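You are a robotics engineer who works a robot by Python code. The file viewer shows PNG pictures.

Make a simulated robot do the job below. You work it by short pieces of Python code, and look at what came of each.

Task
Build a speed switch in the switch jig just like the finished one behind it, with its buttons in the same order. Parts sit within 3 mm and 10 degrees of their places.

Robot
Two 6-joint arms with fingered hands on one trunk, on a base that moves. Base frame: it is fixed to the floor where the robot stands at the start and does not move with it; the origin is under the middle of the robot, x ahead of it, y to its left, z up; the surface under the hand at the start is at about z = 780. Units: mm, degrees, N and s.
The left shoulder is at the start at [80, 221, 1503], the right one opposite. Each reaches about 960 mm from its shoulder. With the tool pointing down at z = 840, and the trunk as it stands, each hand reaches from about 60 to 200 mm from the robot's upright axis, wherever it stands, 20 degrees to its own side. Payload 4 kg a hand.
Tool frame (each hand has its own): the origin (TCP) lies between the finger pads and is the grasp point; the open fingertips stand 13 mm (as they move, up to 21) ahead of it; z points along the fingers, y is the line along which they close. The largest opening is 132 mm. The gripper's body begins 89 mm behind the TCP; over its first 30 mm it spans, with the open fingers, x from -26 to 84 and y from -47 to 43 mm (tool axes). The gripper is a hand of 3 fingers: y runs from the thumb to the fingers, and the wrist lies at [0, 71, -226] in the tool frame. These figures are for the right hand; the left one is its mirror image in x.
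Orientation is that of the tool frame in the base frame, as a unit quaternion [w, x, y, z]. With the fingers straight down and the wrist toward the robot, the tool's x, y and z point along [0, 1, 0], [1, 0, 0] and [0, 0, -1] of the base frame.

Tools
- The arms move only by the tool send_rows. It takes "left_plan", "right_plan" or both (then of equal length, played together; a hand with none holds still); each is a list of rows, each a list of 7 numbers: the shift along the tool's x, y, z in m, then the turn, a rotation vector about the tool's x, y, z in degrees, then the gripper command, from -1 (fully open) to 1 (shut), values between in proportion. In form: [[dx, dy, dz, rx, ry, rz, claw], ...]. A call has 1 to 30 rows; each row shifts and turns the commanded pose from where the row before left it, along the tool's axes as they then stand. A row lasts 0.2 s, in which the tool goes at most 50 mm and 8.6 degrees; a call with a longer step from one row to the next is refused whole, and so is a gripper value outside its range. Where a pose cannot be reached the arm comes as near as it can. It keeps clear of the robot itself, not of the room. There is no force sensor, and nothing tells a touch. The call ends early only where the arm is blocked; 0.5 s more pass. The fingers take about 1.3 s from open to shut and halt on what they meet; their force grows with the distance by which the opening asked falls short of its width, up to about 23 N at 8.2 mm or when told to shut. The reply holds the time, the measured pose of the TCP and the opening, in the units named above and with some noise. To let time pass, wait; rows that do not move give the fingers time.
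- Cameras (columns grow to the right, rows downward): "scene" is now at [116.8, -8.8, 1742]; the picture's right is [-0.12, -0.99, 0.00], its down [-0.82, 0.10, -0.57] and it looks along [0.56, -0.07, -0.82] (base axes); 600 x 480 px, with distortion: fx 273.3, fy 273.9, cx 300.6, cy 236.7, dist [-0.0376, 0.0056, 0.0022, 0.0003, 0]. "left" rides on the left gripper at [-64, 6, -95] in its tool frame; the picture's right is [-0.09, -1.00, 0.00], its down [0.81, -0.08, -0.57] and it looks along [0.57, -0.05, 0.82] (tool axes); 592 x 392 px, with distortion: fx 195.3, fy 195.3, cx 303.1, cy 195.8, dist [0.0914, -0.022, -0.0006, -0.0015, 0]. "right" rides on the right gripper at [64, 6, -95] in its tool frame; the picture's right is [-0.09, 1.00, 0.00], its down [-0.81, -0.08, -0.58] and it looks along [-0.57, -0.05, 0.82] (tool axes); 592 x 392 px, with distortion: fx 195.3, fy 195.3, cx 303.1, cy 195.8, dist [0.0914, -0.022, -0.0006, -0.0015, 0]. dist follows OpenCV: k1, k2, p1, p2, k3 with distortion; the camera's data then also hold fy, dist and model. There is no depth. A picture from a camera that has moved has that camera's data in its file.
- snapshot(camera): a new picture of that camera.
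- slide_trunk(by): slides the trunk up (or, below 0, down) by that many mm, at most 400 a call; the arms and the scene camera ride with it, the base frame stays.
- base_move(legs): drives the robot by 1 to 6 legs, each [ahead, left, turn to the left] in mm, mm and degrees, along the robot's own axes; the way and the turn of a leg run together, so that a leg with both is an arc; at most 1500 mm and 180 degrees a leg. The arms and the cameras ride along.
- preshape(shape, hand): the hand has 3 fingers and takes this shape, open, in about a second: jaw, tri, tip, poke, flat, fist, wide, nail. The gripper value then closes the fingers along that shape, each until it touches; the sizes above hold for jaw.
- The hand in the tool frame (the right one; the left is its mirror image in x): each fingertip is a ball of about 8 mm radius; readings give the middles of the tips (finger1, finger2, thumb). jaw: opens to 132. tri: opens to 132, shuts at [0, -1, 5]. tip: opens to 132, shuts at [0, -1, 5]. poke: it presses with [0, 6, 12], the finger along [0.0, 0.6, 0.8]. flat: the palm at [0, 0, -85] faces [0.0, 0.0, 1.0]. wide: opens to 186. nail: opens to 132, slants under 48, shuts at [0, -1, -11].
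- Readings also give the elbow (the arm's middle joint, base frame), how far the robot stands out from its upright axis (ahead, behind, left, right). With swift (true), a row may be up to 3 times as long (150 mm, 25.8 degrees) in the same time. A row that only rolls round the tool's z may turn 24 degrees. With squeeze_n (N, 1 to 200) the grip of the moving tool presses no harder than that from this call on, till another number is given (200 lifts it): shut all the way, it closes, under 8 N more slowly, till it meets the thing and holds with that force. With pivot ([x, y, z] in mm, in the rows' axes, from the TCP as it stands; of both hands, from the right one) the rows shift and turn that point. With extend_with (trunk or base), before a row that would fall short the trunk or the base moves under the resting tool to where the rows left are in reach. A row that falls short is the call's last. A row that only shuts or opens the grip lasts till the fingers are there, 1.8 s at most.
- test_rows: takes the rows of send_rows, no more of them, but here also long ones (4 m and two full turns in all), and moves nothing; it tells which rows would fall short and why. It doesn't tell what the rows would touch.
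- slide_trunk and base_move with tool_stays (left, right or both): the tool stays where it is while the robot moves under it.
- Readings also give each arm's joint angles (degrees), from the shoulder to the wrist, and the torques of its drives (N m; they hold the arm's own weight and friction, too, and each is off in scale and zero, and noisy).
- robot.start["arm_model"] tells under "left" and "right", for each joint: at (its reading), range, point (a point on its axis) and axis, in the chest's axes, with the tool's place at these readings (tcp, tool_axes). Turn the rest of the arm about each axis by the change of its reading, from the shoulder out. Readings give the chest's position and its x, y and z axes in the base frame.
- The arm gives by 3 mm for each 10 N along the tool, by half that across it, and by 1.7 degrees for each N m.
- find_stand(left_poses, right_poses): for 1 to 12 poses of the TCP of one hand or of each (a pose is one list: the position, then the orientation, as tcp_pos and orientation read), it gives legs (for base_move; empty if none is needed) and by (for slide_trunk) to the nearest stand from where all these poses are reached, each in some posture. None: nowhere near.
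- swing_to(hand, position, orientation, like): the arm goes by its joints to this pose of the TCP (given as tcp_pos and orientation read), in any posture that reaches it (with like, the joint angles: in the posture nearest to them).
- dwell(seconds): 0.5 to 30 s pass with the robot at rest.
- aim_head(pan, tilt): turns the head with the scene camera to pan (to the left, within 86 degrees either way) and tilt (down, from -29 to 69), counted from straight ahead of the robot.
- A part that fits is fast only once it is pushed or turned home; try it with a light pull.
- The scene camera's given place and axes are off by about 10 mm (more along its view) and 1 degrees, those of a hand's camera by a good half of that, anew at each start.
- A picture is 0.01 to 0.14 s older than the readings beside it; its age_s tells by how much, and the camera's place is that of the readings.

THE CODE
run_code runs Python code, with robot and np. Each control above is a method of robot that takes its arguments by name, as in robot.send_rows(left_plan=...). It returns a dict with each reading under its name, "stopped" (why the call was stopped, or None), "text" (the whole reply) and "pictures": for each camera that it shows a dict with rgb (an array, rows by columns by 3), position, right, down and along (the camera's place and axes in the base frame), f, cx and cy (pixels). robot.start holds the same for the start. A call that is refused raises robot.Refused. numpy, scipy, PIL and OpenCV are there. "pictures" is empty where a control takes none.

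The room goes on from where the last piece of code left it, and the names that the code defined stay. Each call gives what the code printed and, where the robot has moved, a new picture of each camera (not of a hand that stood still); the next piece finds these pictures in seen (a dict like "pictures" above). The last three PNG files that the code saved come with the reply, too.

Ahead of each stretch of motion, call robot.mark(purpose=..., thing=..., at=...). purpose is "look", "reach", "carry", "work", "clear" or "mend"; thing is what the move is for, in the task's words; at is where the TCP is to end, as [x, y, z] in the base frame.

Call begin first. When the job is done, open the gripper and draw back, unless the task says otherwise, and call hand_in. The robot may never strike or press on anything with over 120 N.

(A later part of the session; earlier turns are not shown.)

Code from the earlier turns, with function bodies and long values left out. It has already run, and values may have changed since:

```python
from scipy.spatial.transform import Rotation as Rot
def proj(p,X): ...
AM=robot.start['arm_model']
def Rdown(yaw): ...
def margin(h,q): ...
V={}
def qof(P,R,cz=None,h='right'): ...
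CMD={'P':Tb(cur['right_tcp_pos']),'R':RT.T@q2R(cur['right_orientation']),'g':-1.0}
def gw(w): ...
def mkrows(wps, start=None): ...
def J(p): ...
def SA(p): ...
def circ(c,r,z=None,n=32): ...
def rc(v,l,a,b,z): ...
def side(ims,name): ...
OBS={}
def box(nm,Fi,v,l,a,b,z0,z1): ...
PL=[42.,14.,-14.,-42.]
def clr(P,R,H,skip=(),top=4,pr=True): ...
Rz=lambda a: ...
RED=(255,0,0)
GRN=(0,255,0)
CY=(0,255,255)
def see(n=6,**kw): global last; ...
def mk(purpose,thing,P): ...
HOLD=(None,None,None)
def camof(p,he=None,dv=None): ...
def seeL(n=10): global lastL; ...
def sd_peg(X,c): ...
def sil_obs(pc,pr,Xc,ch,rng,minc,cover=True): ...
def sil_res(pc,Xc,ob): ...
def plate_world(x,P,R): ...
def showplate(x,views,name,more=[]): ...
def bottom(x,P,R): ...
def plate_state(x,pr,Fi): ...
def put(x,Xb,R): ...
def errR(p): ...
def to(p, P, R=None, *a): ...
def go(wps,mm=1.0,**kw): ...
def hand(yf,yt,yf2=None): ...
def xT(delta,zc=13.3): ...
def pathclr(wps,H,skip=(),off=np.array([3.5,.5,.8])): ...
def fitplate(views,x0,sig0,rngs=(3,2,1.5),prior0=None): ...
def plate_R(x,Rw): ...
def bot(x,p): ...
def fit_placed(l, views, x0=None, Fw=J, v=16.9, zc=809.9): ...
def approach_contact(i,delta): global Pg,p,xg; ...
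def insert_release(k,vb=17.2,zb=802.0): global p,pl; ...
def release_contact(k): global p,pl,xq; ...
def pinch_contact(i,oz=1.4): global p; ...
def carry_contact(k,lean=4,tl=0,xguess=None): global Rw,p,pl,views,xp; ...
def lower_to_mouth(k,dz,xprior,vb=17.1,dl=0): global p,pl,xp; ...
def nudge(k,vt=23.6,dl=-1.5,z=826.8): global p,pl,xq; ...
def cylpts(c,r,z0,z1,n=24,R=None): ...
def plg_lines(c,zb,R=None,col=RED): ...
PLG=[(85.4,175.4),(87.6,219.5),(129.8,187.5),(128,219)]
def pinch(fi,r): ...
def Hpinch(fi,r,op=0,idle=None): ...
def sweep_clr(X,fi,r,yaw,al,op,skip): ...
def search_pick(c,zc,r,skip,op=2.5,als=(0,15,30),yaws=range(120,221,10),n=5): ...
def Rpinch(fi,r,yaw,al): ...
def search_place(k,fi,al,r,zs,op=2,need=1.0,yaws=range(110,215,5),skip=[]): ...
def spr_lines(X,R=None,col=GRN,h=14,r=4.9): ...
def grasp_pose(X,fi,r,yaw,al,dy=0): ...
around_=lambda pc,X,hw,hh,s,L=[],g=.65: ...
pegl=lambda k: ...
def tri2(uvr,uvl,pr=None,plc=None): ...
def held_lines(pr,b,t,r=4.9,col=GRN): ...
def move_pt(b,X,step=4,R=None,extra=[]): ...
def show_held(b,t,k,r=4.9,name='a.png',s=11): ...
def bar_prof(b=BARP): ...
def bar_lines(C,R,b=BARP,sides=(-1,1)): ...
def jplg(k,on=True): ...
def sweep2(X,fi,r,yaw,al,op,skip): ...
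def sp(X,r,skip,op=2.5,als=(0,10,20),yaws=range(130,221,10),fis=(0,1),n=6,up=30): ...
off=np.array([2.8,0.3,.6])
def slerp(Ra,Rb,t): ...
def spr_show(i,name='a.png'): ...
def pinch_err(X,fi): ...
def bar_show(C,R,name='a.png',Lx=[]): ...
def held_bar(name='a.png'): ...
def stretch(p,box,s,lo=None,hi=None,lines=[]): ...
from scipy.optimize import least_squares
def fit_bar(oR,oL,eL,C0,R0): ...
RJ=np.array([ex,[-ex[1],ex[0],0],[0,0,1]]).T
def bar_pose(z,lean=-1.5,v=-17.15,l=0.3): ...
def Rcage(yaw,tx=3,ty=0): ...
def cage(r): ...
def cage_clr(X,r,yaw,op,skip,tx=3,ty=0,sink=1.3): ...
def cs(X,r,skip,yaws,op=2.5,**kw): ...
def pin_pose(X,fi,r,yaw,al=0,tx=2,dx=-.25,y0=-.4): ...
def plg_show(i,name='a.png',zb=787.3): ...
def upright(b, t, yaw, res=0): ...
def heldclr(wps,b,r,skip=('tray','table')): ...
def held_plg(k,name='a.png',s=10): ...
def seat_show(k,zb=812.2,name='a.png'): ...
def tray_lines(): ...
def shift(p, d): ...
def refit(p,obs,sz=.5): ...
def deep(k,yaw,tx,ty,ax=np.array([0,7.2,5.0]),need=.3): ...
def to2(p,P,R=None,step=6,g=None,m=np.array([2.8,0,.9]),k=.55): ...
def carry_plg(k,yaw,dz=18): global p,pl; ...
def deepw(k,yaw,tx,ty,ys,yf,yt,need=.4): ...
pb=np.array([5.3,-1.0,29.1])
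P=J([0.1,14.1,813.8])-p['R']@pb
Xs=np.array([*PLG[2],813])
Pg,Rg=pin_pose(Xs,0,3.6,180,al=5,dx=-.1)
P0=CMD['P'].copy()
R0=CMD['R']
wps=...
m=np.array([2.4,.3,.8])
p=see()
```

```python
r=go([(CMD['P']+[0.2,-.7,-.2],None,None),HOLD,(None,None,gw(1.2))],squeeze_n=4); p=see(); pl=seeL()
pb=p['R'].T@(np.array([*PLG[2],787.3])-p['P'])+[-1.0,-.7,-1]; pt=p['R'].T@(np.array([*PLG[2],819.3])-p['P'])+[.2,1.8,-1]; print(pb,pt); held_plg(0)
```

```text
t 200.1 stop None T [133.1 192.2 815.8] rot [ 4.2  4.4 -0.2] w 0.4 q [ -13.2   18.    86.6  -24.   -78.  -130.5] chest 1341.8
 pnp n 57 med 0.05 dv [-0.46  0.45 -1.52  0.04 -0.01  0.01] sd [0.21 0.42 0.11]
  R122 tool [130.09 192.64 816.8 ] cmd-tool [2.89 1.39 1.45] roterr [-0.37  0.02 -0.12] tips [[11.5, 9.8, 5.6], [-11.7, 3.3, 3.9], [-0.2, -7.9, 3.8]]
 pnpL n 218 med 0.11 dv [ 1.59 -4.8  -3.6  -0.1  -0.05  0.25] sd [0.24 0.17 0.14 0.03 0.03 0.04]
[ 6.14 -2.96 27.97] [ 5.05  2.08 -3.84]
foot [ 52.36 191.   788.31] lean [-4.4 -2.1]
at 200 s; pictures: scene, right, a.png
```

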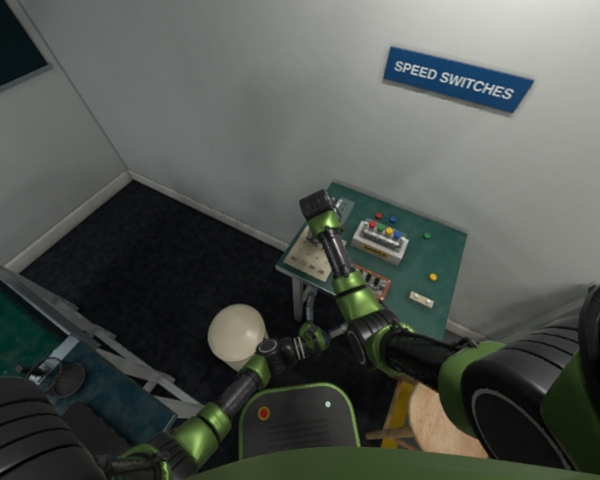

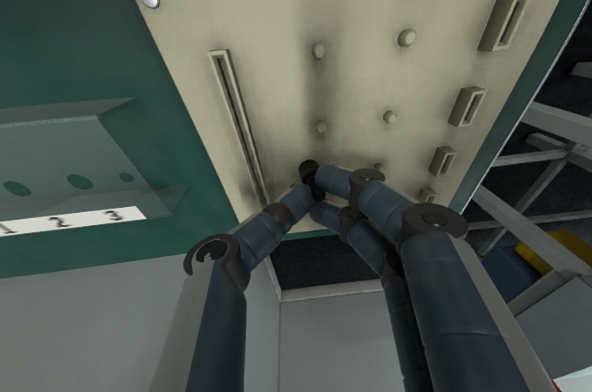

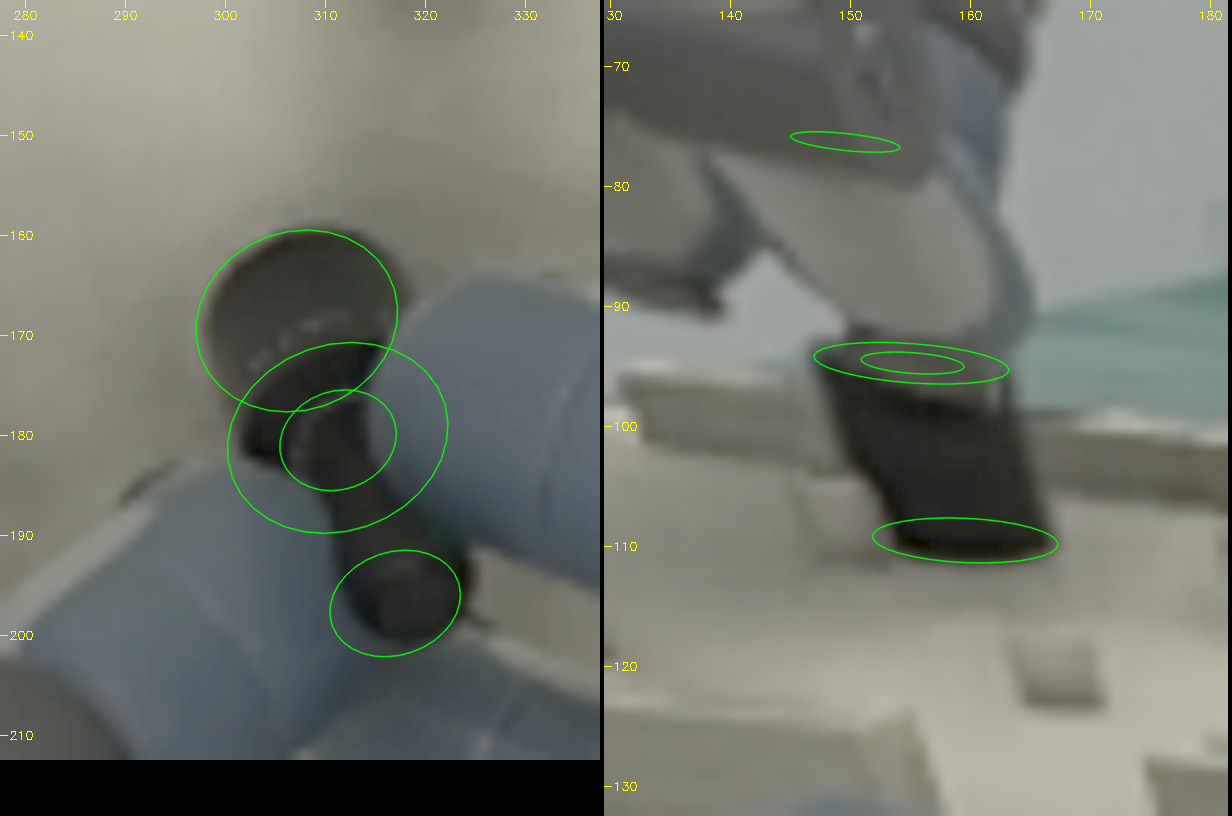

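```python
for k in ('tpb2','tps2'): OBS.pop(k)
pb=np.array([6.3,-2.6,28.1]); pt=np.array([5.6,2.9,-3.4])
wps=carry_plg(0,180,dz=19)
Rp=upright(pb,pt,180)
for z in (814,815,816): clr(J([0,42,z])-Rp@pb,Rp,hand(9.8,-7.9,3.3),skip=['peg0','s0'])
r=go(wps); p=see(); pl=seeL(); held_plg(0)
```

```text
[ 79.28  45.71 841.26] [-0.17  0.02 -0.98]
clear [20.6, 35.0, 55.7, 64.3, 47.9, 30.1, 25.1, 15.5] margin [36, 34, 31, 27, 24, 21, 21, 23]
held [3.1, 18.0, 39.1, 49.1, 45.4, 13.0, 11.1, 8.3]
[(1.4, 'post1', 'f2:0'), (7.6, 'c0', 'th:0'), (11.8, 'jps1', 'f1:0'), (12.3, 'jpb1', 'f1:0')]
[(2.4, 'post1', 'f2:0'), (8.5, 'c0', 'th:0'), (11.8, 'jps1', 'f1:0'), (12.9, 'jpb1', 'f1:0')]
[(3.4, 'post1', 'f2:0'), (9.4, 'c0', 'th:0'), (11.8, 'jps1', 'f1:0'), (13.5, 'jpb1', 'f1:0')]
t 202.2 stop None T [ 82.4  43.8 860.3] rot [ 1.4 10.  -0.2] w 0.4 q [  -2.5    3.2  114.5  -17.   -92.4 -146.3] chest 1341.9
 pnp n 190 med 0.09 dv [-0.43 -1.14  0.16 -0.02  0.04  0.05] sd [0.17 0.27 0.08]
  R123 tool [ 80.36  44.98 860.61] cmd-tool [1.73 1.03 0.25] roterr [-0.01  0.17 -0.18] tips [[11.7, 9.0, 5.0], [-11.7, 3.3, 3.9], [-0.2, -7.9, 3.8]]
 pnpL n 221 med 0.12 dv [ 1.6  -4.84 -3.68 -0.13 -0.02  0.25] sd [0.23 0.16 0.14 0.02 0.03 0.04]
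foot [  0.98  41.28 832.36] lean [0.2 0. ]
at 202 s; pictures: scene, right, a.png
```

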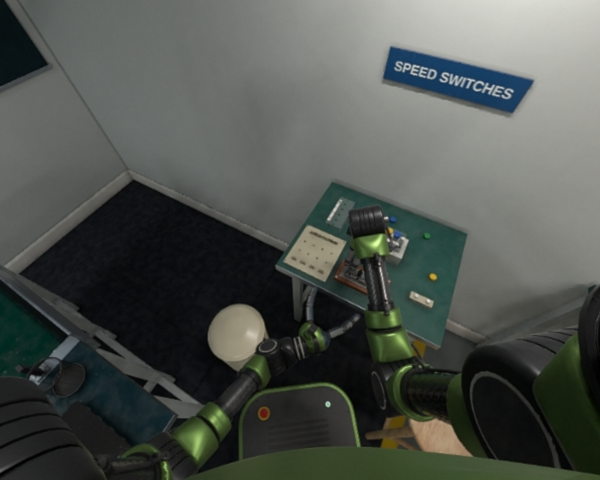

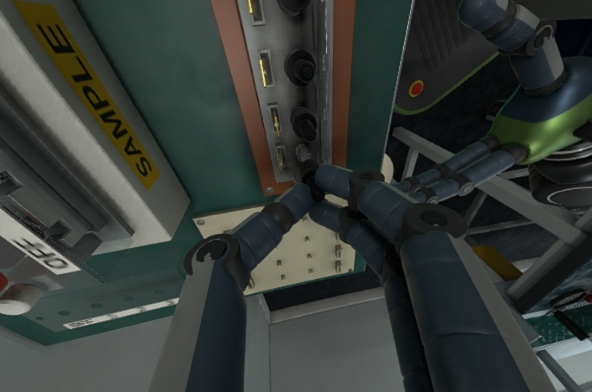

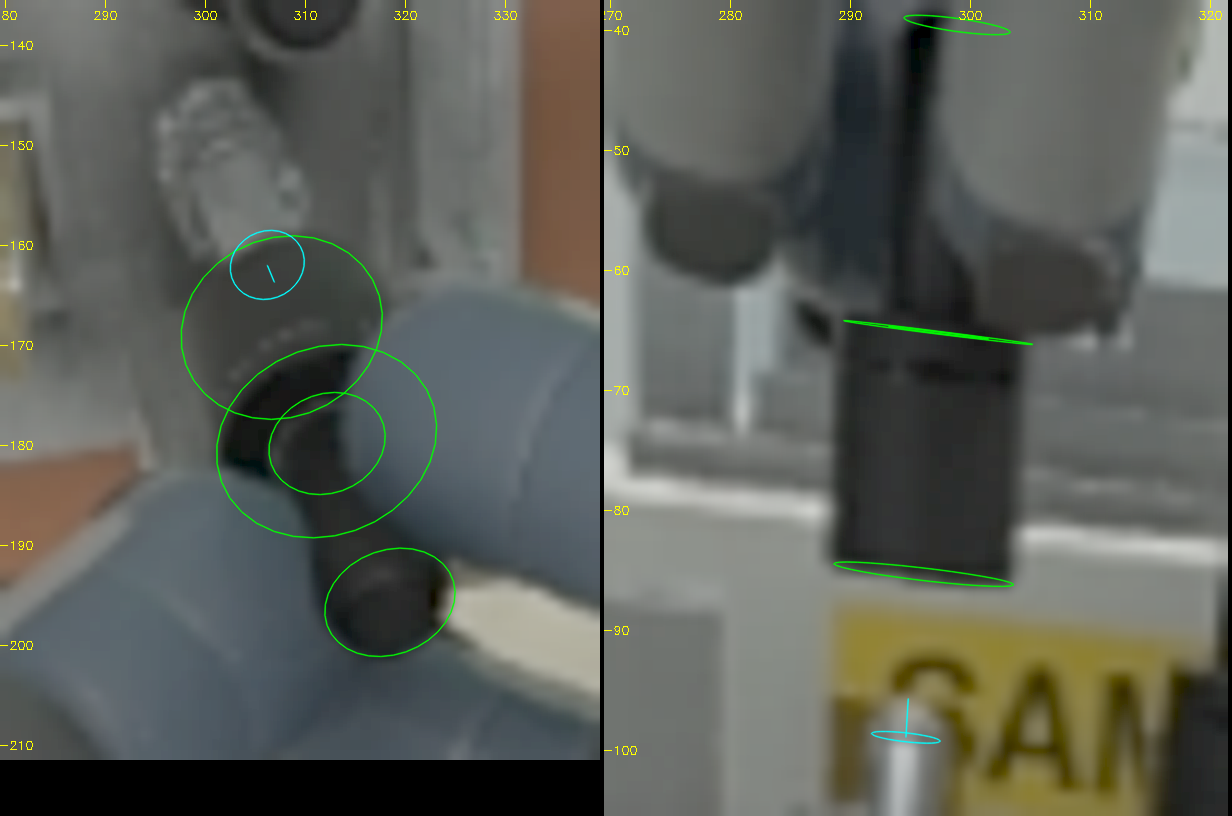

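```python
pb=np.array([6.1,-2.6,28.2]); pt=np.array([4.9,2.3,-3.4]); m=np.array([2.4,.8,.4])
r=go([to2(p,J([0,42,825.5])-p['R']@pb,p['R'],7,m=m,k=.4),to2(p,J([0,42,819.3])-p['R']@pb,p['R'],3.2,m=m,k=.4)]); p=see(); pl=seeL(); held_plg(0)
```

```text
t 203.1 stop None T [ 80.8  44.7 848.2] rot [ 1.2 10.2 -0.4] w 0.4 q [  -2.8    2.4  113.2  -17.2  -90.5 -145.4] chest 1341.9
 pnp n 172 med 0.1 dv [-1.05  0.5   0.02 -0.01  0.02  0.06] sd [0.16 0.27 0.08]
  R124 tool [ 78.74  44.99 848.24] cmd-tool [ 2.66  1.45 -0.28] roterr [-0.04  0.22 -0.24] tips [[11.7, 9.0, 5.0], [-11.7, 3.3, 3.9], [-0.2, -7.9, 3.8]]
 pnpL n 204 med 0.13 dv [ 1.6  -4.91 -3.64 -0.12 -0.01  0.26] sd [0.23 0.16 0.14 0.02 0.03 0.04]
foot [ -0.68  41.47 819.9 ] lean [1.3 0.9]
at 203 s; pictures: scene, right, a.png
```

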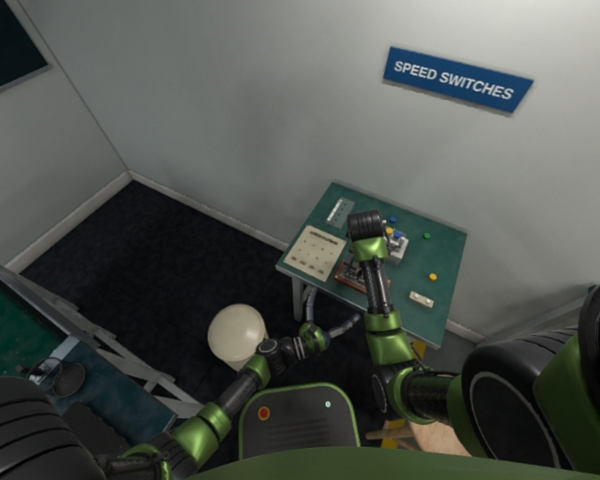

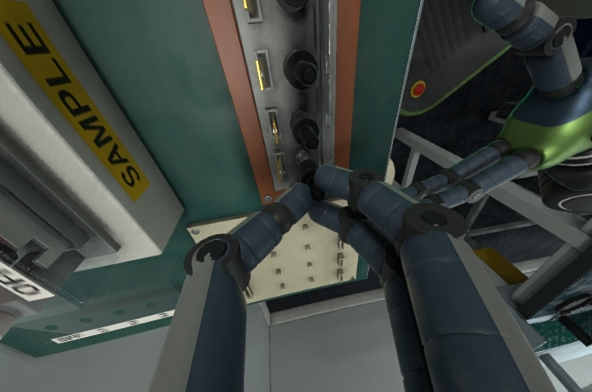

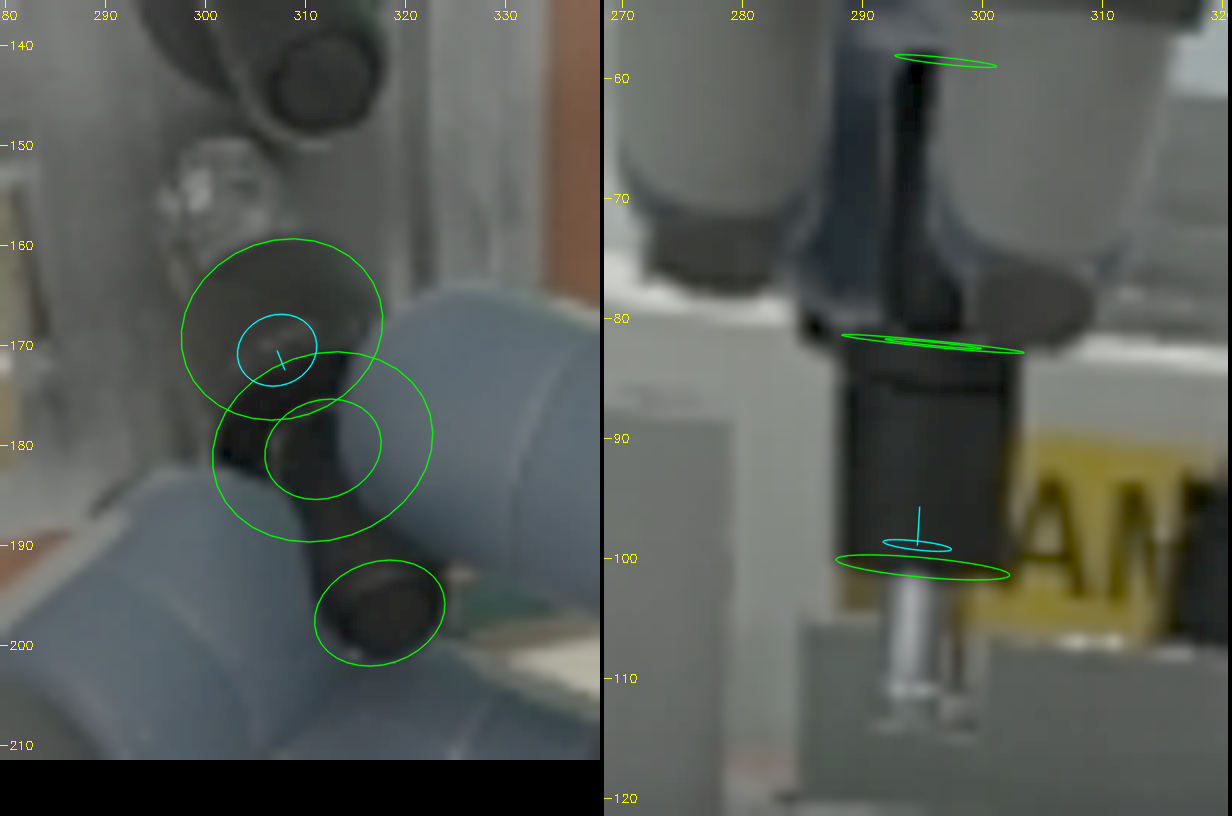

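```python
P=J([0,41.9,815.3])-p['R']@pb
r=go([to(p,P,p['R'],2.4)]); mk('clear','plunger',CMD['P']+[0,0,20]); r=go([(None,None,gw(8))]); p=see(); pl=seeL(); seat_show(0); jplg(0)
side([stretch(V['R66'],(0,150,260,310),5.5,lo=40,hi=150)],'b.png')
side([stretch(V['R120'],(0,80,210,230),3.6,lo=40,hi=150),stretch(V['R21'],(40,230,200,392),4.4,lo=50,hi=160)],'c.png')
```

```text
t 204.0 stop None T [ 80.7  45.1 843.3] rot [ 1.3 10.1 -0.2] w 0.4 q [  -2.7    2.2  112.4  -17.1  -89.6 -145.2] chest 1341.8
t 205.1 stop None T [ 80.5  44.9 843.1] rot [ 1.1  9.9 -0.3] w 7.0 q [  -2.7    2.2  112.4  -17.1  -89.6 -145.2] chest 1341.8
 pnp n 169 med 0.1 dv [-1.31  0.01  0.62  0.01  0.02 -0.04] sd [0.15 0.27 0.07]
  R125 tool [ 79.46  45.13 842.85] cmd-tool [2.63 1.73 0.51] roterr [-0.04  0.24 -0.2 ] tips [[12.3, 11.5, 4.5], [-12.2, 10.4, 4.7], [-0.2, -13.1, 4.7]]
 pnpL n 184 med 0.12 dv [ 1.6  -4.97 -3.65 -0.12 -0.02  0.28] sd [0.23 0.17 0.15 0.02 0.03 0.04]
at 205 s; pictures: scene, right, a.png, b.png, c.png
```

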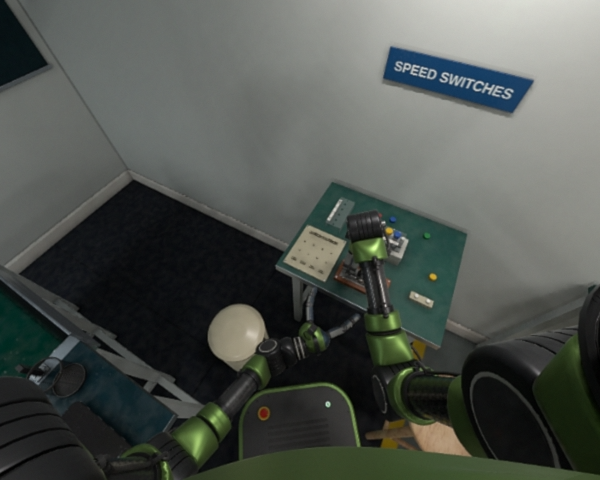

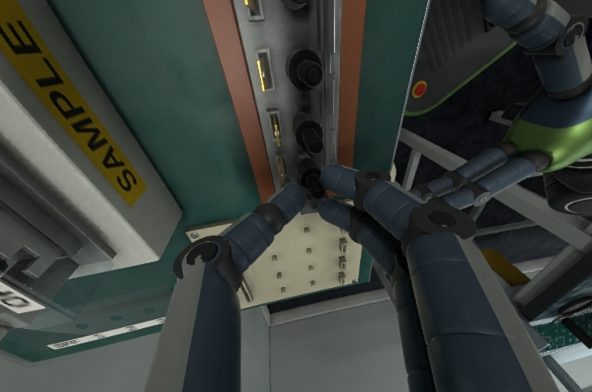

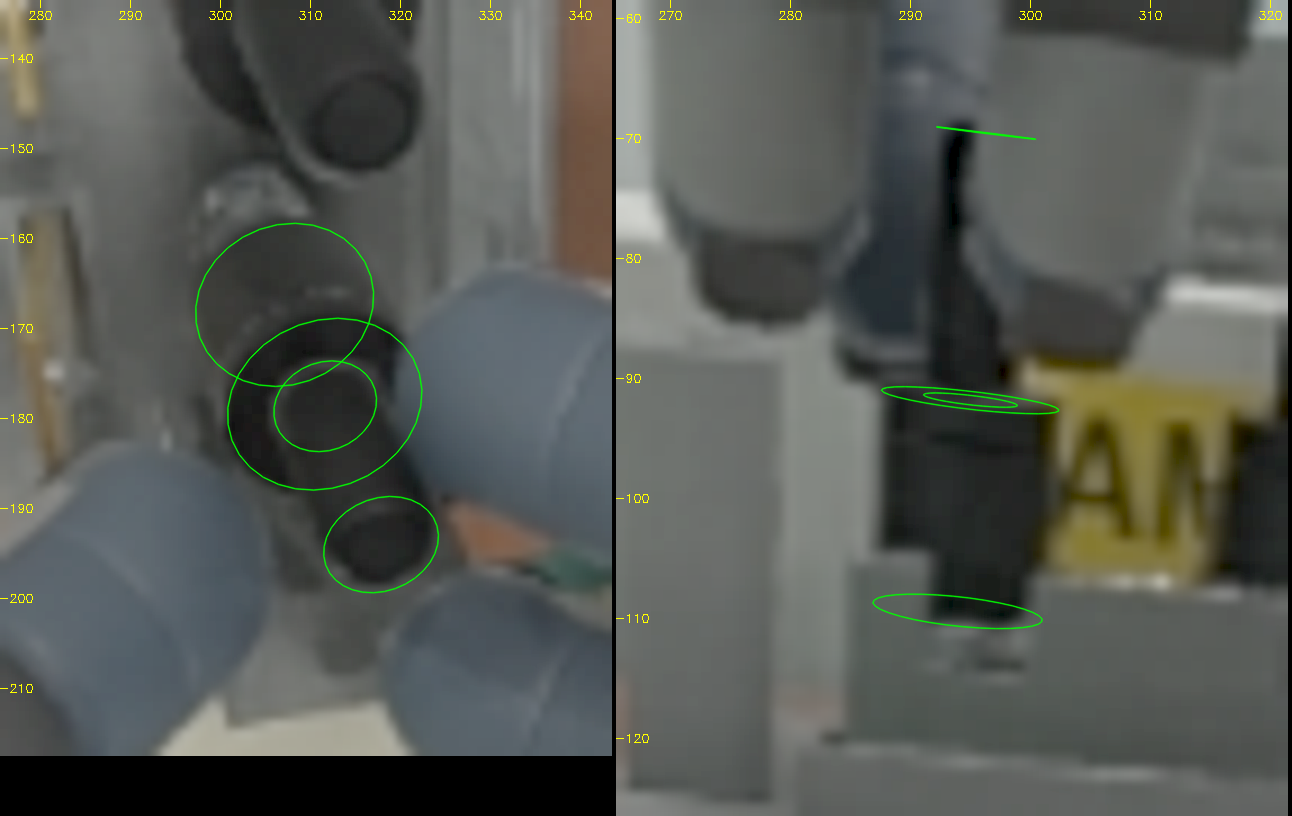

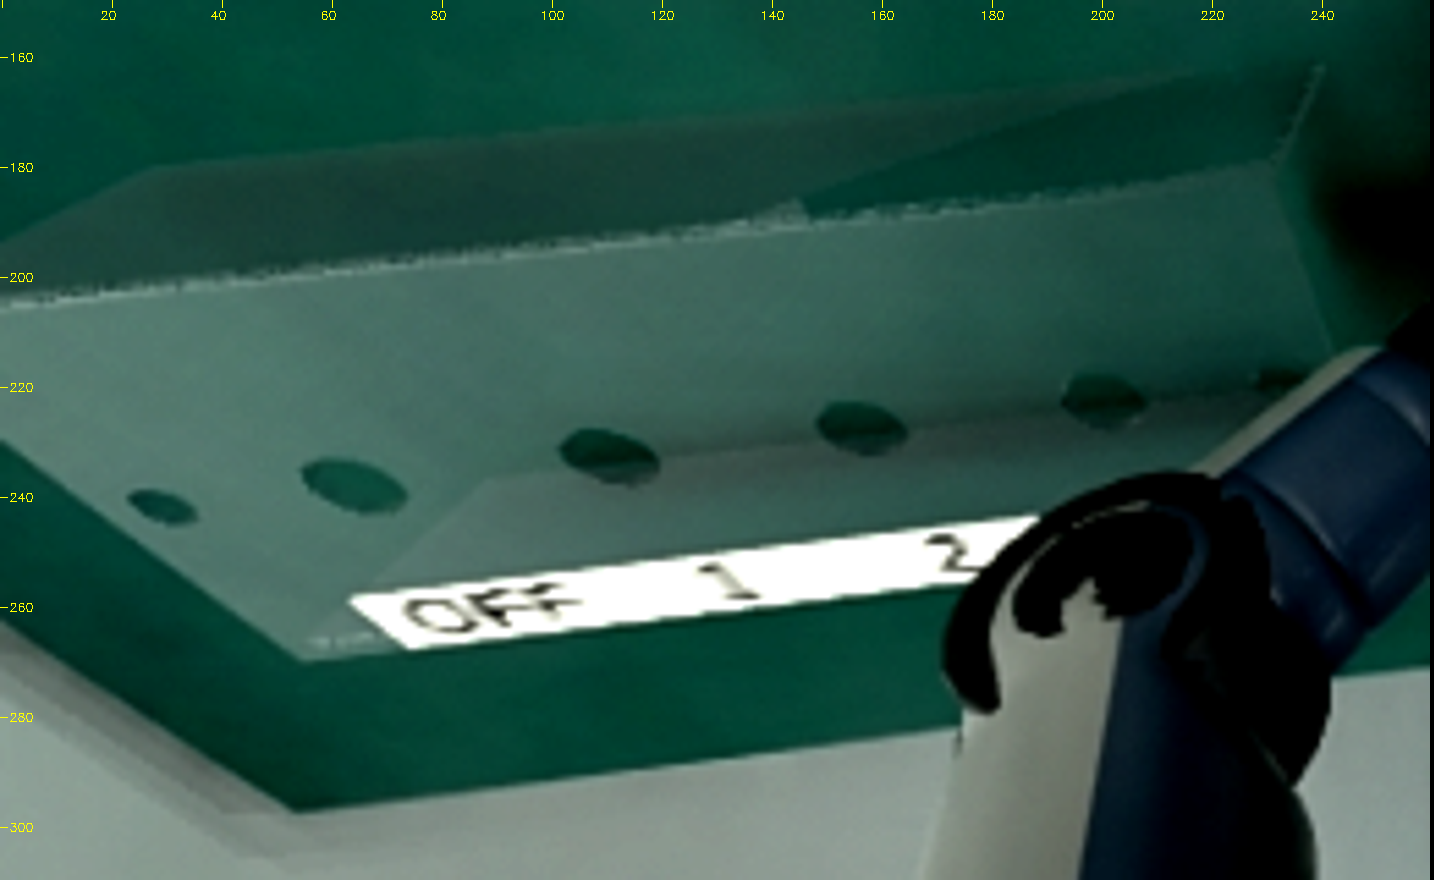

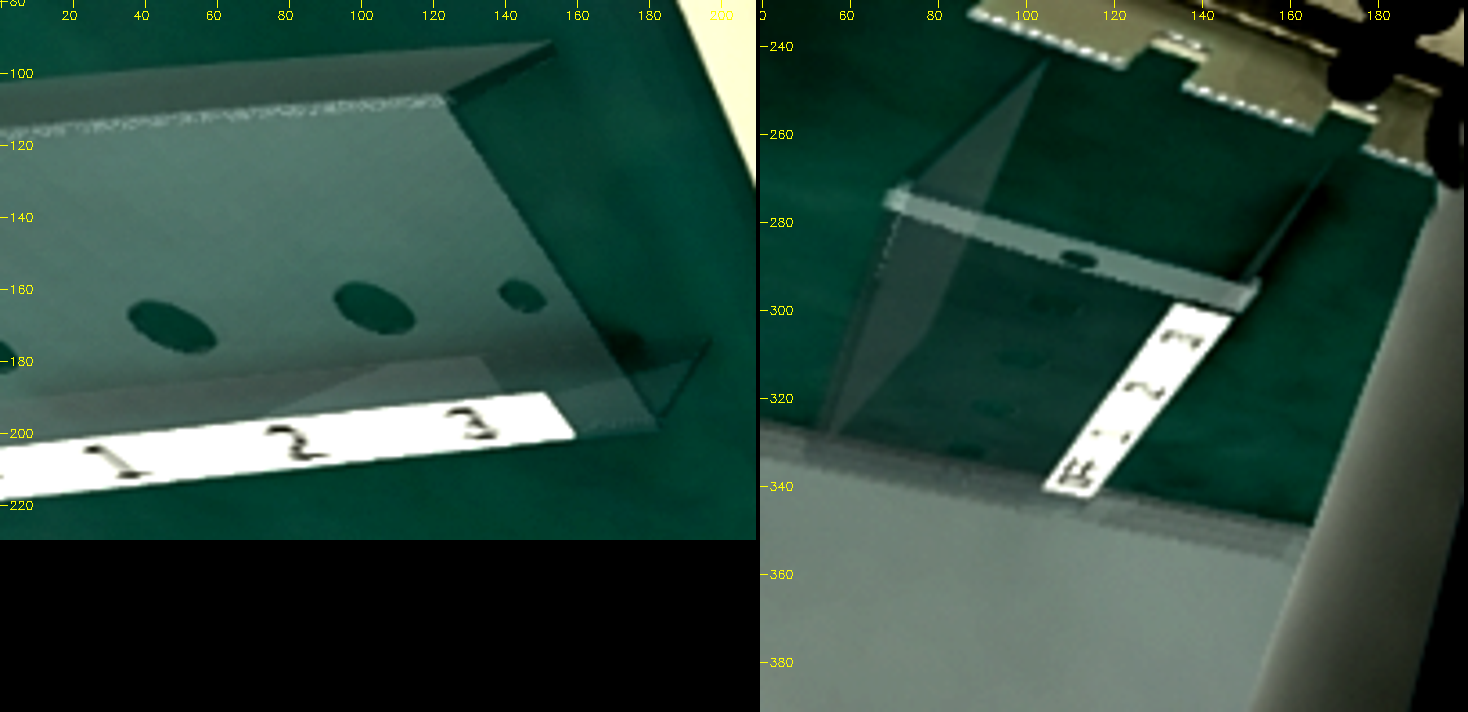

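```python
# cover frame: x = toward the back (away from the label), y = toward OFF (left), z up from its feet
def covpt(n,x):
    H,a,b,s,ly,l0,l1=x[3:10]
    D={'s+':(0,s,H),'s-':(0,-s,H),'h0':(0,42,H),'h1':(0,14,H),'h2':(0,-14,H),'h3':(0,-42,H),
       'tF+':(-a,b,H),'tF-':(-a,-b,H),'tB+':(a,b,H),'tB-':(a,-b,H),'bB+':(a,b,0),'bB-':(a,-b,0),'bF-':(-a,-b,0),'bF+':(-a,b,0),
       'li+':(-l0,ly,H),'lo+':(-l1,ly,H),'li-':(-l0,-ly,H),'lo-':(-l1,-ly,H)}
    return np.array(D[n],float)
OC=[('R66','s+',(29.1,241.7)),('R66','h0',(63.9,237.9)),('R66','h1',(110.2,232.6)),('R66','h2',(156.2,227.3)),('R66','h3',(200,222.4)),('R66','s-',(232.4,218.8)),
('R66','tF+',(54.6,269.7)),('R66','tB-',(230.8,178.6)),('R66','bB+',(27.7,179.9)),('R66','bB-',(239.9,161.3)),('R66','li+',(62.8,258)),('R66','lo+',(73.7,267.7)),
('R120','h2',(47.3,170.3)),('R120','h3',(103.4,165.1)),('R120','s-',(144.5,161.7)),('R120','tB-',(122.6,105.9)),('R120','tF-',(182.8,198.4)),('R120','bB-',(152.6,90.3)),('R120','bF-',(197,173.7)),('R120','li-',(150.9,188.4)),('R120','lo-',(159.5,200.9)),
('R21','s-',(112,288.4)),('R21','tB-',(67.7,275.6)),('R21','tF-',(152.2,297.7)),('R21','li-',(134,298.4)),('R21','lo-',(147,301.3)),('R21','li+',(103.8,340.9)),('R21','lo+',(114.7,342.7))]
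print([c.cell_contents for c in OBS['table'].__closure__] if OBS['table'].__closure__ else '')
def fc(x):
    C=np.array([x[0],x[1],x[10]]); R=Rz(x[2]); return np.concatenate([proj(camof(V[n]),C+R@covpt(k,x))-uv for n,k,uv in OC])
s=least_squares(fc,[295,175,-90,28,26,70,62.8,56,16,25,781.5]); print(s.x.round(2)); print(s.fun.round(1)); XC=s.x.copy()
```

```text
[<function <lambda> at 0x7f0c76b70040>, 220, 280, 0, 200, 700, 780.5]
[284.12 165.69 -90.67  29.78  28.56  69.83  62.98  56.21  18.04  28.21 781.41]
[-0.1 -0.1 -0.  -0.   0.5  0.1  0.3  0.3  0.6  0.3  0.1  0.4 -0.1 -0.  -1.4  3.8 -0.7 -0.1 -0.  -0.9  0.1  0.2  0.6 -0.7 -0.5 -0.3 -0.  -0.1  0.1
 -0.3 -1.3 -0.4 -0.2  0.2  0.5  0.2  0.7  0.2  0.1 -0.2  0.8 -0.4 -0.6  0.4  0.7 -2.9  0.3 -1.9 -0.   0.4 -0.1  0.9 -0.3  0.1 -0.5  0.3]
at 205 s; pictures: none, as the robot has not moved
```

```python
CV=dict(H=29.8,a=28.3,b=70,s=63,t=2.5,rh=4.6,rs=3.0)
def cov_lines(C,R,c=CV,col=GRN,full=True):
    H,a,b,t=c['H'],c['a'],c['b'],c['t']; L=[rc(0,0,a,b,H)]
    def seg(p0,p1): return np.linspace(p0,p1,12)
    for sx in (-1,1):
        L.append(np.r_[seg((sx*a,-b,H),(sx*a,-b,0)),seg((sx*a,-b,0),(sx*a,b,0)),seg((sx*a,b,0),(sx*a,b,H))])
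    if full:
        for sy in (-1,1): L.append(np.r_[seg((-a+t,sy*b,0),(-a+t,sy*b,H-t)),seg((-a+t,sy*b,H-t),(a-t,sy*b,H-t)),seg((a-t,sy*b,H-t),(a-t,sy*b,0))])
    out=[(np.array(C)+x@R.T,col) for x in L]
    for l in PL: out.append((np.array(C)+circ((0,l,H),c['rh'])@R.T,RED))
    for l in (-c['s'],c['s']): out.append((np.array(C)+circ((0,l,H),c['rs'])@R.T,RED))
    out.append((np.array(C)+rc(-23.1,0,5.1,56.2,H)@R.T,CY))
    return out
CC=np.array([284.1,165.7,781.4]); RC0=Rz(-90.67); L=cov_lines(CC,RC0)
side([stretch(V['R120'],(0,80,210,230),7,lo=40,hi=150,lines=L)],'a.png')
side([stretch(V['R21'],(50,235,180,350),6,lo=50,hi=160,lines=L),stretch(V['R115'],(0,0,180,180),4,lo=40,hi=150,lines=L)],'b.png')
ex=SA([1,0,0])-SA([0,0,0]); RSA=np.array([ex,[-ex[1],ex[0],0],[0,0,1]]).T
Ls=cov_lines(SA([0,0,834+31.1+2.5-29.8]),RSA)
side([stretch(pl,(255,10,385,90),11,lo=40,hi=200,lines=Ls)],'c.png')
```

```text
at 205 s; pictures: a.png, b.png, c.png
```

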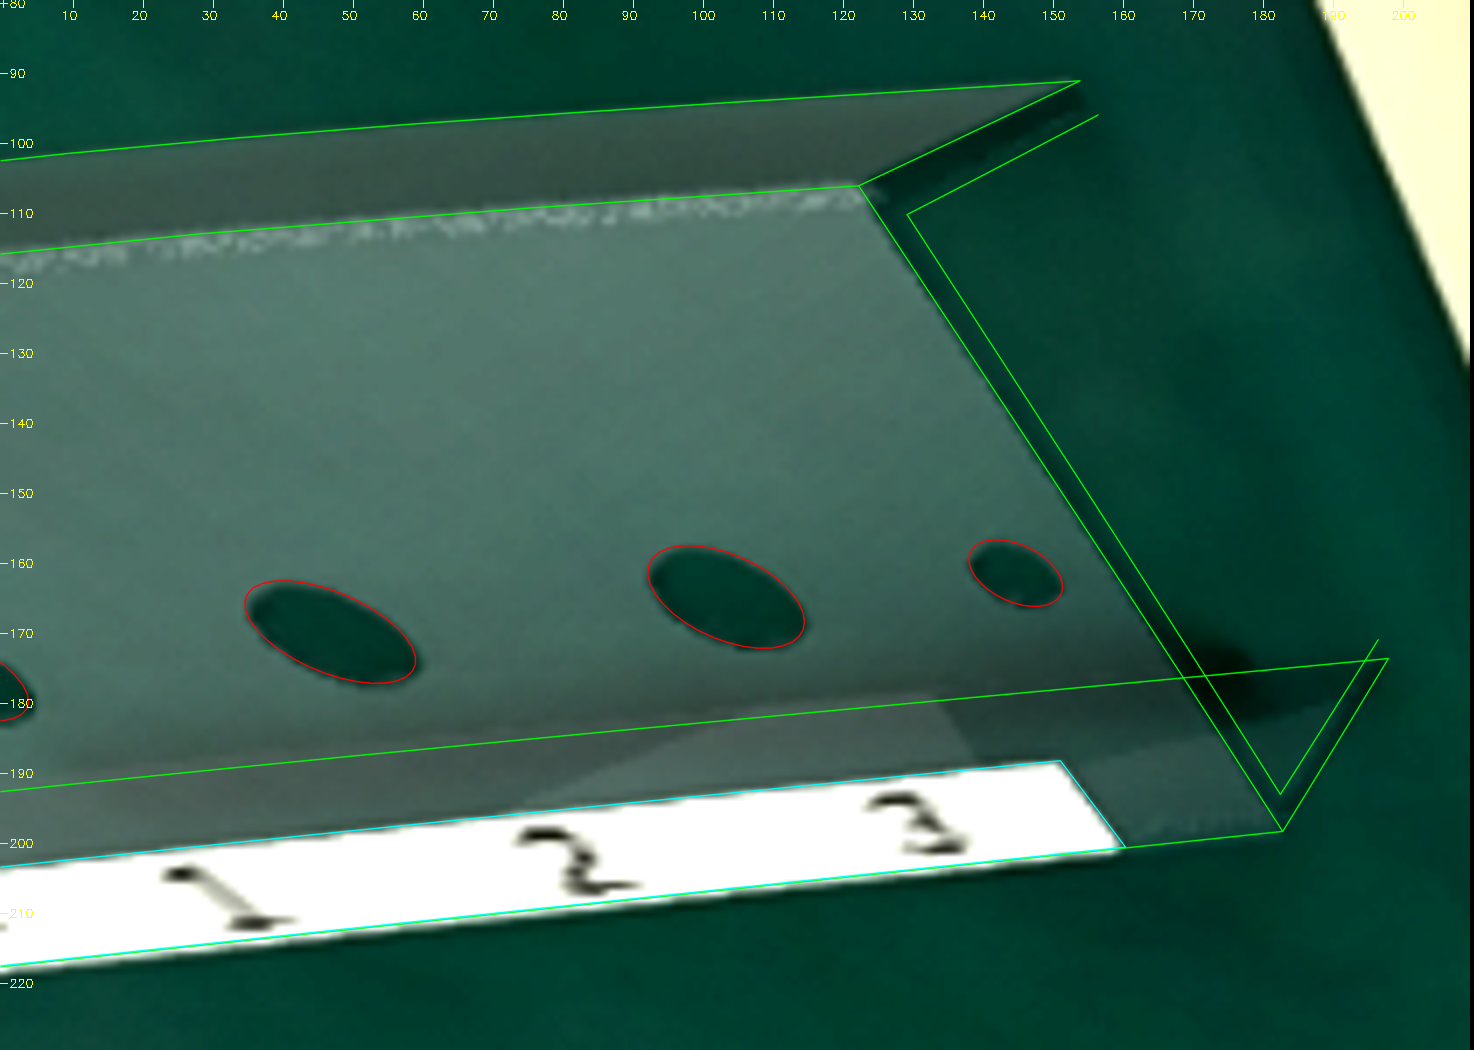

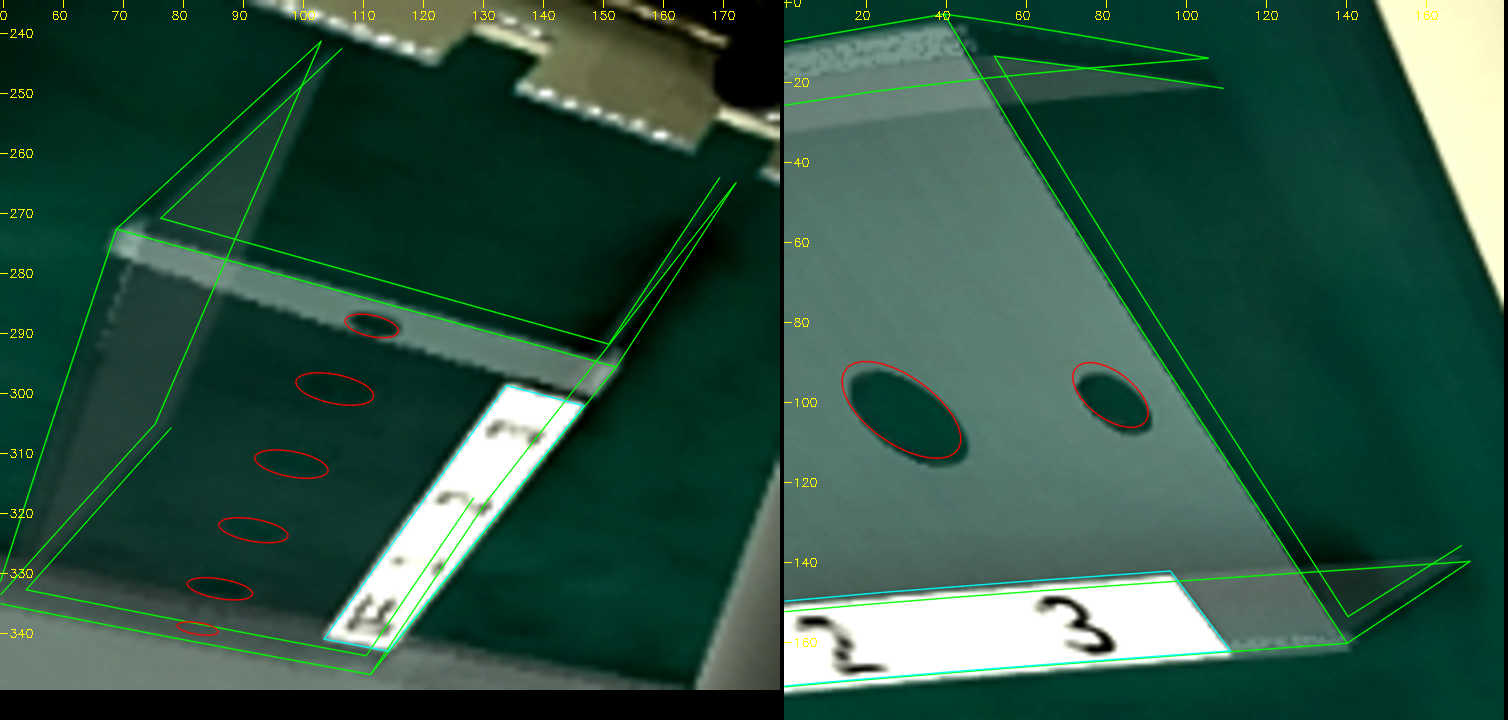

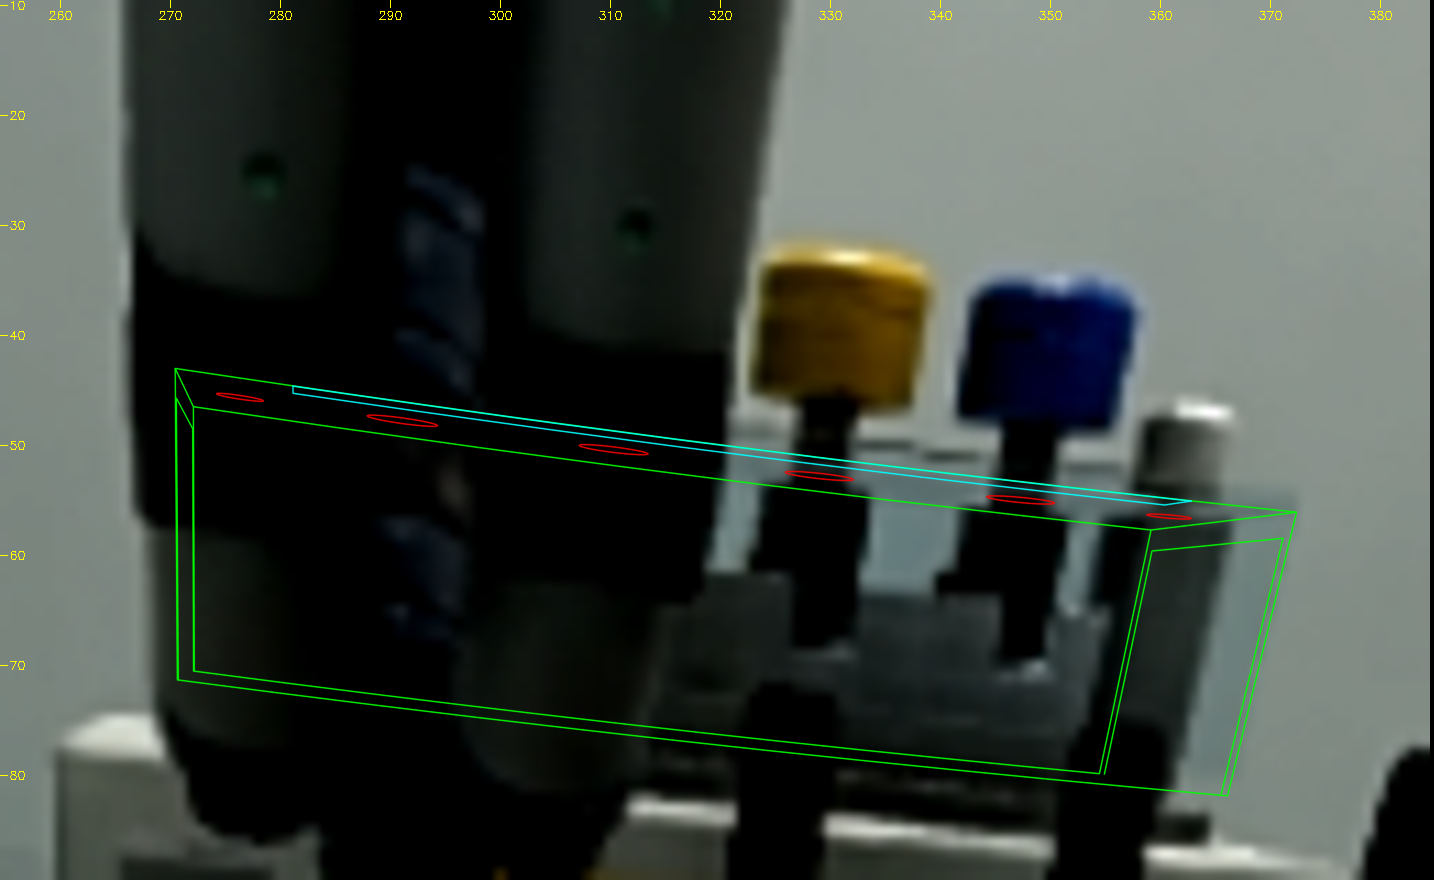

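```python
CV.update(t=2,rh=4.5,a=28.4); CC=np.array([283.9,165.9,781.4])
def cov_tool(yg,ty,zg=17):
    # tool pose in the cover frame (cover at yaw 0 <-> tool yaw 180)
    R=Rdown(180)@Rot.from_euler('y',ty,degrees=True).as_matrix(); return np.array([0,yg,zg])-R@np.array([0,-.3,5.]),R
for yg in (0,-20,-35):
    for ty in (10,0,-10,-15,-20,-25,-30,-40):
        Pc,Rc_=cov_tool(yg,ty); Pk=CC+RC0@Pc; Rk=RC0@Rc_; Pj=J([0,0,801.5])+RJ@Pc; Rj=RJ@Rc_
        print(yg,ty,Rk[:,2].round(2),[round(margin('right',qof(Pk+[0,0,z],Rk))) for z in (0,40,70,100)],[round(margin('right',qof(Pj+[0,0,z],Rj))) for z in (0,30,55)], None if qof(Pk,Rk) is None else qof(Pk,Rk).round())
print(AM['right']['range'])
```

```text
0 10 [-0.17  0.   -0.98] [-99, -99, -99, -99] [27, 24, 22] None
0 0 [ 0.  0. -1.] [-99, -99, -99, -99] [28, 25, 22] None
0 -10 [ 0.17 -0.   -0.98] [-99, 13, 7, 2] [26, 22, 19] None
0 -15 [ 0.26 -0.   -0.97] [17, 11, 6, 2] [26, 22, 18] [ -7.  54.   0.  19. -37. -94. -37.]
0 -20 [ 0.34 -0.   -0.94] [18, 11, 7, 3] [24, 21, 18] [ -8.  47.   0.  32. -40. -97. -37.]
0 -25 [ 0.42 -0.   -0.91] [18, 12, 8, 4] [22, 21, 18] [-10.  43.   0.  38. -43. -97. -35.]
0 -30 [ 0.5  -0.01 -0.87] [18, 13, 9, 6] [19, 20, 18] [-11.  40.   0.  43. -46. -97. -32.]
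0 -40 [ 0.64 -0.01 -0.77] [20, 16, 13, 10] [10, 13, 15] [-13.  35.   0.  47. -53. -95. -24.]
-20 10 [-0.17  0.   -0.98] [-99, -99, -99, -99] [25, 22, 20] None
-20 0 [ 0.  0. -1.] [-99, -99, 6, 0] [25, 23, 20] None
-20 -10 [ 0.17 -0.   -0.98] [17, 7, 3, -1] [24, 21, 18] [ -7.  53.   0.  23. -35. -98. -42.]
-20 -15 [ 0.26 -0.   -0.97] [14, 7, 3, -1] [22, 20, 17] [  -8.   46.    0.   35.  -38. -101.  -41.]
-20 -20 [ 0.34 -0.   -0.94] [14, 8, 4, 1] [20, 20, 17] [ -10.   42.    0.   41.  -41. -101.  -39.]
-20 -25 [ 0.42 -0.   -0.91] [14, 9, 5, 2] [17, 18, 17] [ -11.   39.    0.   46.  -44. -101.  -36.]
-20 -30 [ 0.5  -0.01 -0.87] [15, 10, 7, 4] [14, 16, 17] [ -12.   36.    0.   49.  -46. -100.  -33.]
-20 -40 [ 0.64 -0.01 -0.77] [18, 13, 10, 8] [6, 9, 11] [-15.  32.   0.  52. -53. -97. -25.]
-35 10 [-0.17  0.   -0.98] [-99, -99, -99, -99] [23, 21, 18] None
-35 0 [ 0.  0. -1.] [-99, 8, 1, -4] [23, 21, 19] None
-35 -10 [ 0.17 -0.   -0.98] [12, 4, 0, -4] [21, 20, 17] [  -8.   47.    0.   34.  -35. -103.  -44.]
-35 -15 [ 0.26 -0.   -0.97] [11, 5, 1, -3] [19, 19, 16] [  -9.   43.    0.   42.  -38. -104.  -42.]
-35 -20 [ 0.34 -0.   -0.94] [11, 6, 2, -1] [17, 17, 16] [ -11.   39.    0.   47.  -41. -104.  -40.]
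-35 -25 [ 0.42 -0.   -0.91] [12, 7, 3, 0] [14, 15, 16] [ -12.   36.    0.   51.  -44. -103.  -37.]
-35 -30 [ 0.5  -0.01 -0.87] [13, 8, 5, 2] [10, 12, 14] [ -13.   34.    0.   53.  -47. -102.  -34.]
-35 -40 [ 0.64 -0.01 -0.77] [16, 12, 9, 6] [2, 6, 8] [-16.  30.   0.  56. -53. -99. -26.]
[[-107.0, 107.0], [-66.0, 124.0], [0.0, 0.0], [2.0, 147.0], [-164.0, 164.0], [-115.0, 115.0], [-172.0, 172.0]]
at 205 s; pictures: none, as the robot has not moved
```

```python
for k in ('ped','sample','samplebtn','jig','wall'): print(k,[c.cell_contents for c in OBS[k].__closure__][1:])
print(SA([0,0,0]))
def body():
    S=[]
    for x in (-15,15,45,72):
        for y in (-35,0,32):
            for z in (-100,-125): S.append((x,y,z,13))
    for t in np.linspace(0,1,5): S.append((0,71*t,-140-86*t,45))
    return np.array(S,float)
BODY=body()
def hand2(w):
    y=(w+16.8)/2; S=[]
    k=np.clip(w/132,0,1)
    def chain(x,pts):
        for (y0,z0,r0),(y1,z1,r1) in zip(pts[:-1],pts[1:]):
            for t in np.linspace(0,1,9): S.append((x,y0+(y1-y0)*t,z0+(z1-z0)*t,r0+(r1-r0)*t))
    for x in (12,-12): chain(x,[(y,4.8,8),(y+17*(1-k),-11.5-7*k,9),(41+k*29,-42-8*k,10.5),(30,-90,12)])
    chain(0,[(-y,4,8.5),(-y-13*(1-k),-11-7*k,9.5),(-43-k*28,-39-8*k,11),(-28,-90,13)])
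    return np.array(S)
def pathclr2(wps,ws=None,skip=(),held=None,start=None):
    rows,path,e=mkrows(wps,start); out=[];out2=[]
    for row,(P,R) in zip(rows,path):
        w=(1-row[6])*66 if ws is None else ws
        H=np.r_[hand2(w),BODY]; X=P-off+H[:,:3]@R.T
        d=min((round(float((f(X)-H[:,3]).min())),k) for k,f in OBS.items() if k not in skip); out.append('%d%s'%(d[0],':'+d[1] if d[0]<15 else ''))
        if held is not None:
            X=P-off+held@R.T; d=min((round(float(f(X).min())),k) for k,f in OBS.items() if k not in skip); out2.append('%d%s'%(d[0],':'+d[1] if d[0]<15 else ''))
    print(len(rows),'clear',' '.join(out)); print(' margin',[round(margin('right',qof(P,R))) for P,R in path])
    if held is not None: print(' held',' '.join(out2))
CCi=lambda X:(np.array(X)-CC)@RC0
box('cover',CCi,0,0,28.4,70,0,29.8)
Pc,Rcc=cov_tool(0,-20,19); Pk=CC+RC0@Pc; Rk=RC0@Rcc; print(Pk)
P0=CMD['P'].copy(); R0=CMD['R']
wps=[(P0+[0,0,8],None,None,8),(P0+[0,2,20],None,None,13),(P0+[6,26,24],slerp(R0,Rk,.08),gw(16),30),(np.array([135,135,862]),slerp(R0,Rk,.42),gw(40),40),(np.array([215,168,852]),slerp(R0,Rk,.82),gw(70),40),(Pk+off+[-18,0,42],Rk,gw(76),30),(Pk+off+[-8,0,30],Rk,None,16)]
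pathclr2(wps)
```

```text
ped [42, 85, 0, 0, 780, 830]
sample [27, 71, 0, 0, 830, 870]
samplebtn [11, 70, 0, 0, 830, 889]
jig [39, 83, 0, 0, 780, 797.3]
wall [100, 900, 0, 555, 0, 2000]
[226.42  -3.25   0.  ]
[282.19 166.22 805.1 ]
17 clear 1:jps0 9:jps0 21 27 33 43 41 41 35 32 29 29 30 25 25 25 16
 margin [24, 22, 21, 20, 20, 19, 17, 16, 14, 13, 11, 9, 8, 7, 7, 8, 11]
at 205 s; pictures: none, as the robot has not moved
```

```python
mk('reach','cover',Pk)
r=go(wps); p=see(); pl=seeL(); print(p['P']-Pk)
L=cov_lines(CC,RC0)
side([stretch(p,(215,20,405,260),4.2,lo=30,hi=150,lines=L),stretch(p,(215,20,405,260),4.2,lo=30,hi=150)],'a.png')
L=[l for k in range(4) for l in plg_lines(J([0,PL[k],0]),812.7,None,GRN)]
side([around_(pl,J([0,0,822]),85,40,8,L)],'b.png')
```

```text
t 209.1 stop None T [275.6 164.6 835.1] rot [ 15.4 -15.9 -89.9] w 77.1 q [  -8.6   41.9   47.7  -41.7 -105.1  -43.7] chest 1342.8
 pnp n 23 med 0.11 dv [-0.56 -0.52 -0.1  -0.   -0.   -0.03] sd [0.48 0.45 0.36]
  R126 tool [274.84 164.8  835.11] cmd-tool [2.15 1.72 0.59] roterr [-0.04  0.06 -0.17] tips [[12.0, 46.2, 6.1], [-11.6, 45.4, 4.7], [0.9, -47.5, 5.2]]
 pnpL n 216 med 0.14 dv [ 1.6  -4.85 -3.6  -0.13 -0.02  0.28] sd [0.24 0.17 0.14 0.03 0.03 0.04]
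[-7.35 -1.42 30.01]
at 209 s; pictures: scene, right, a.png, b.png
```

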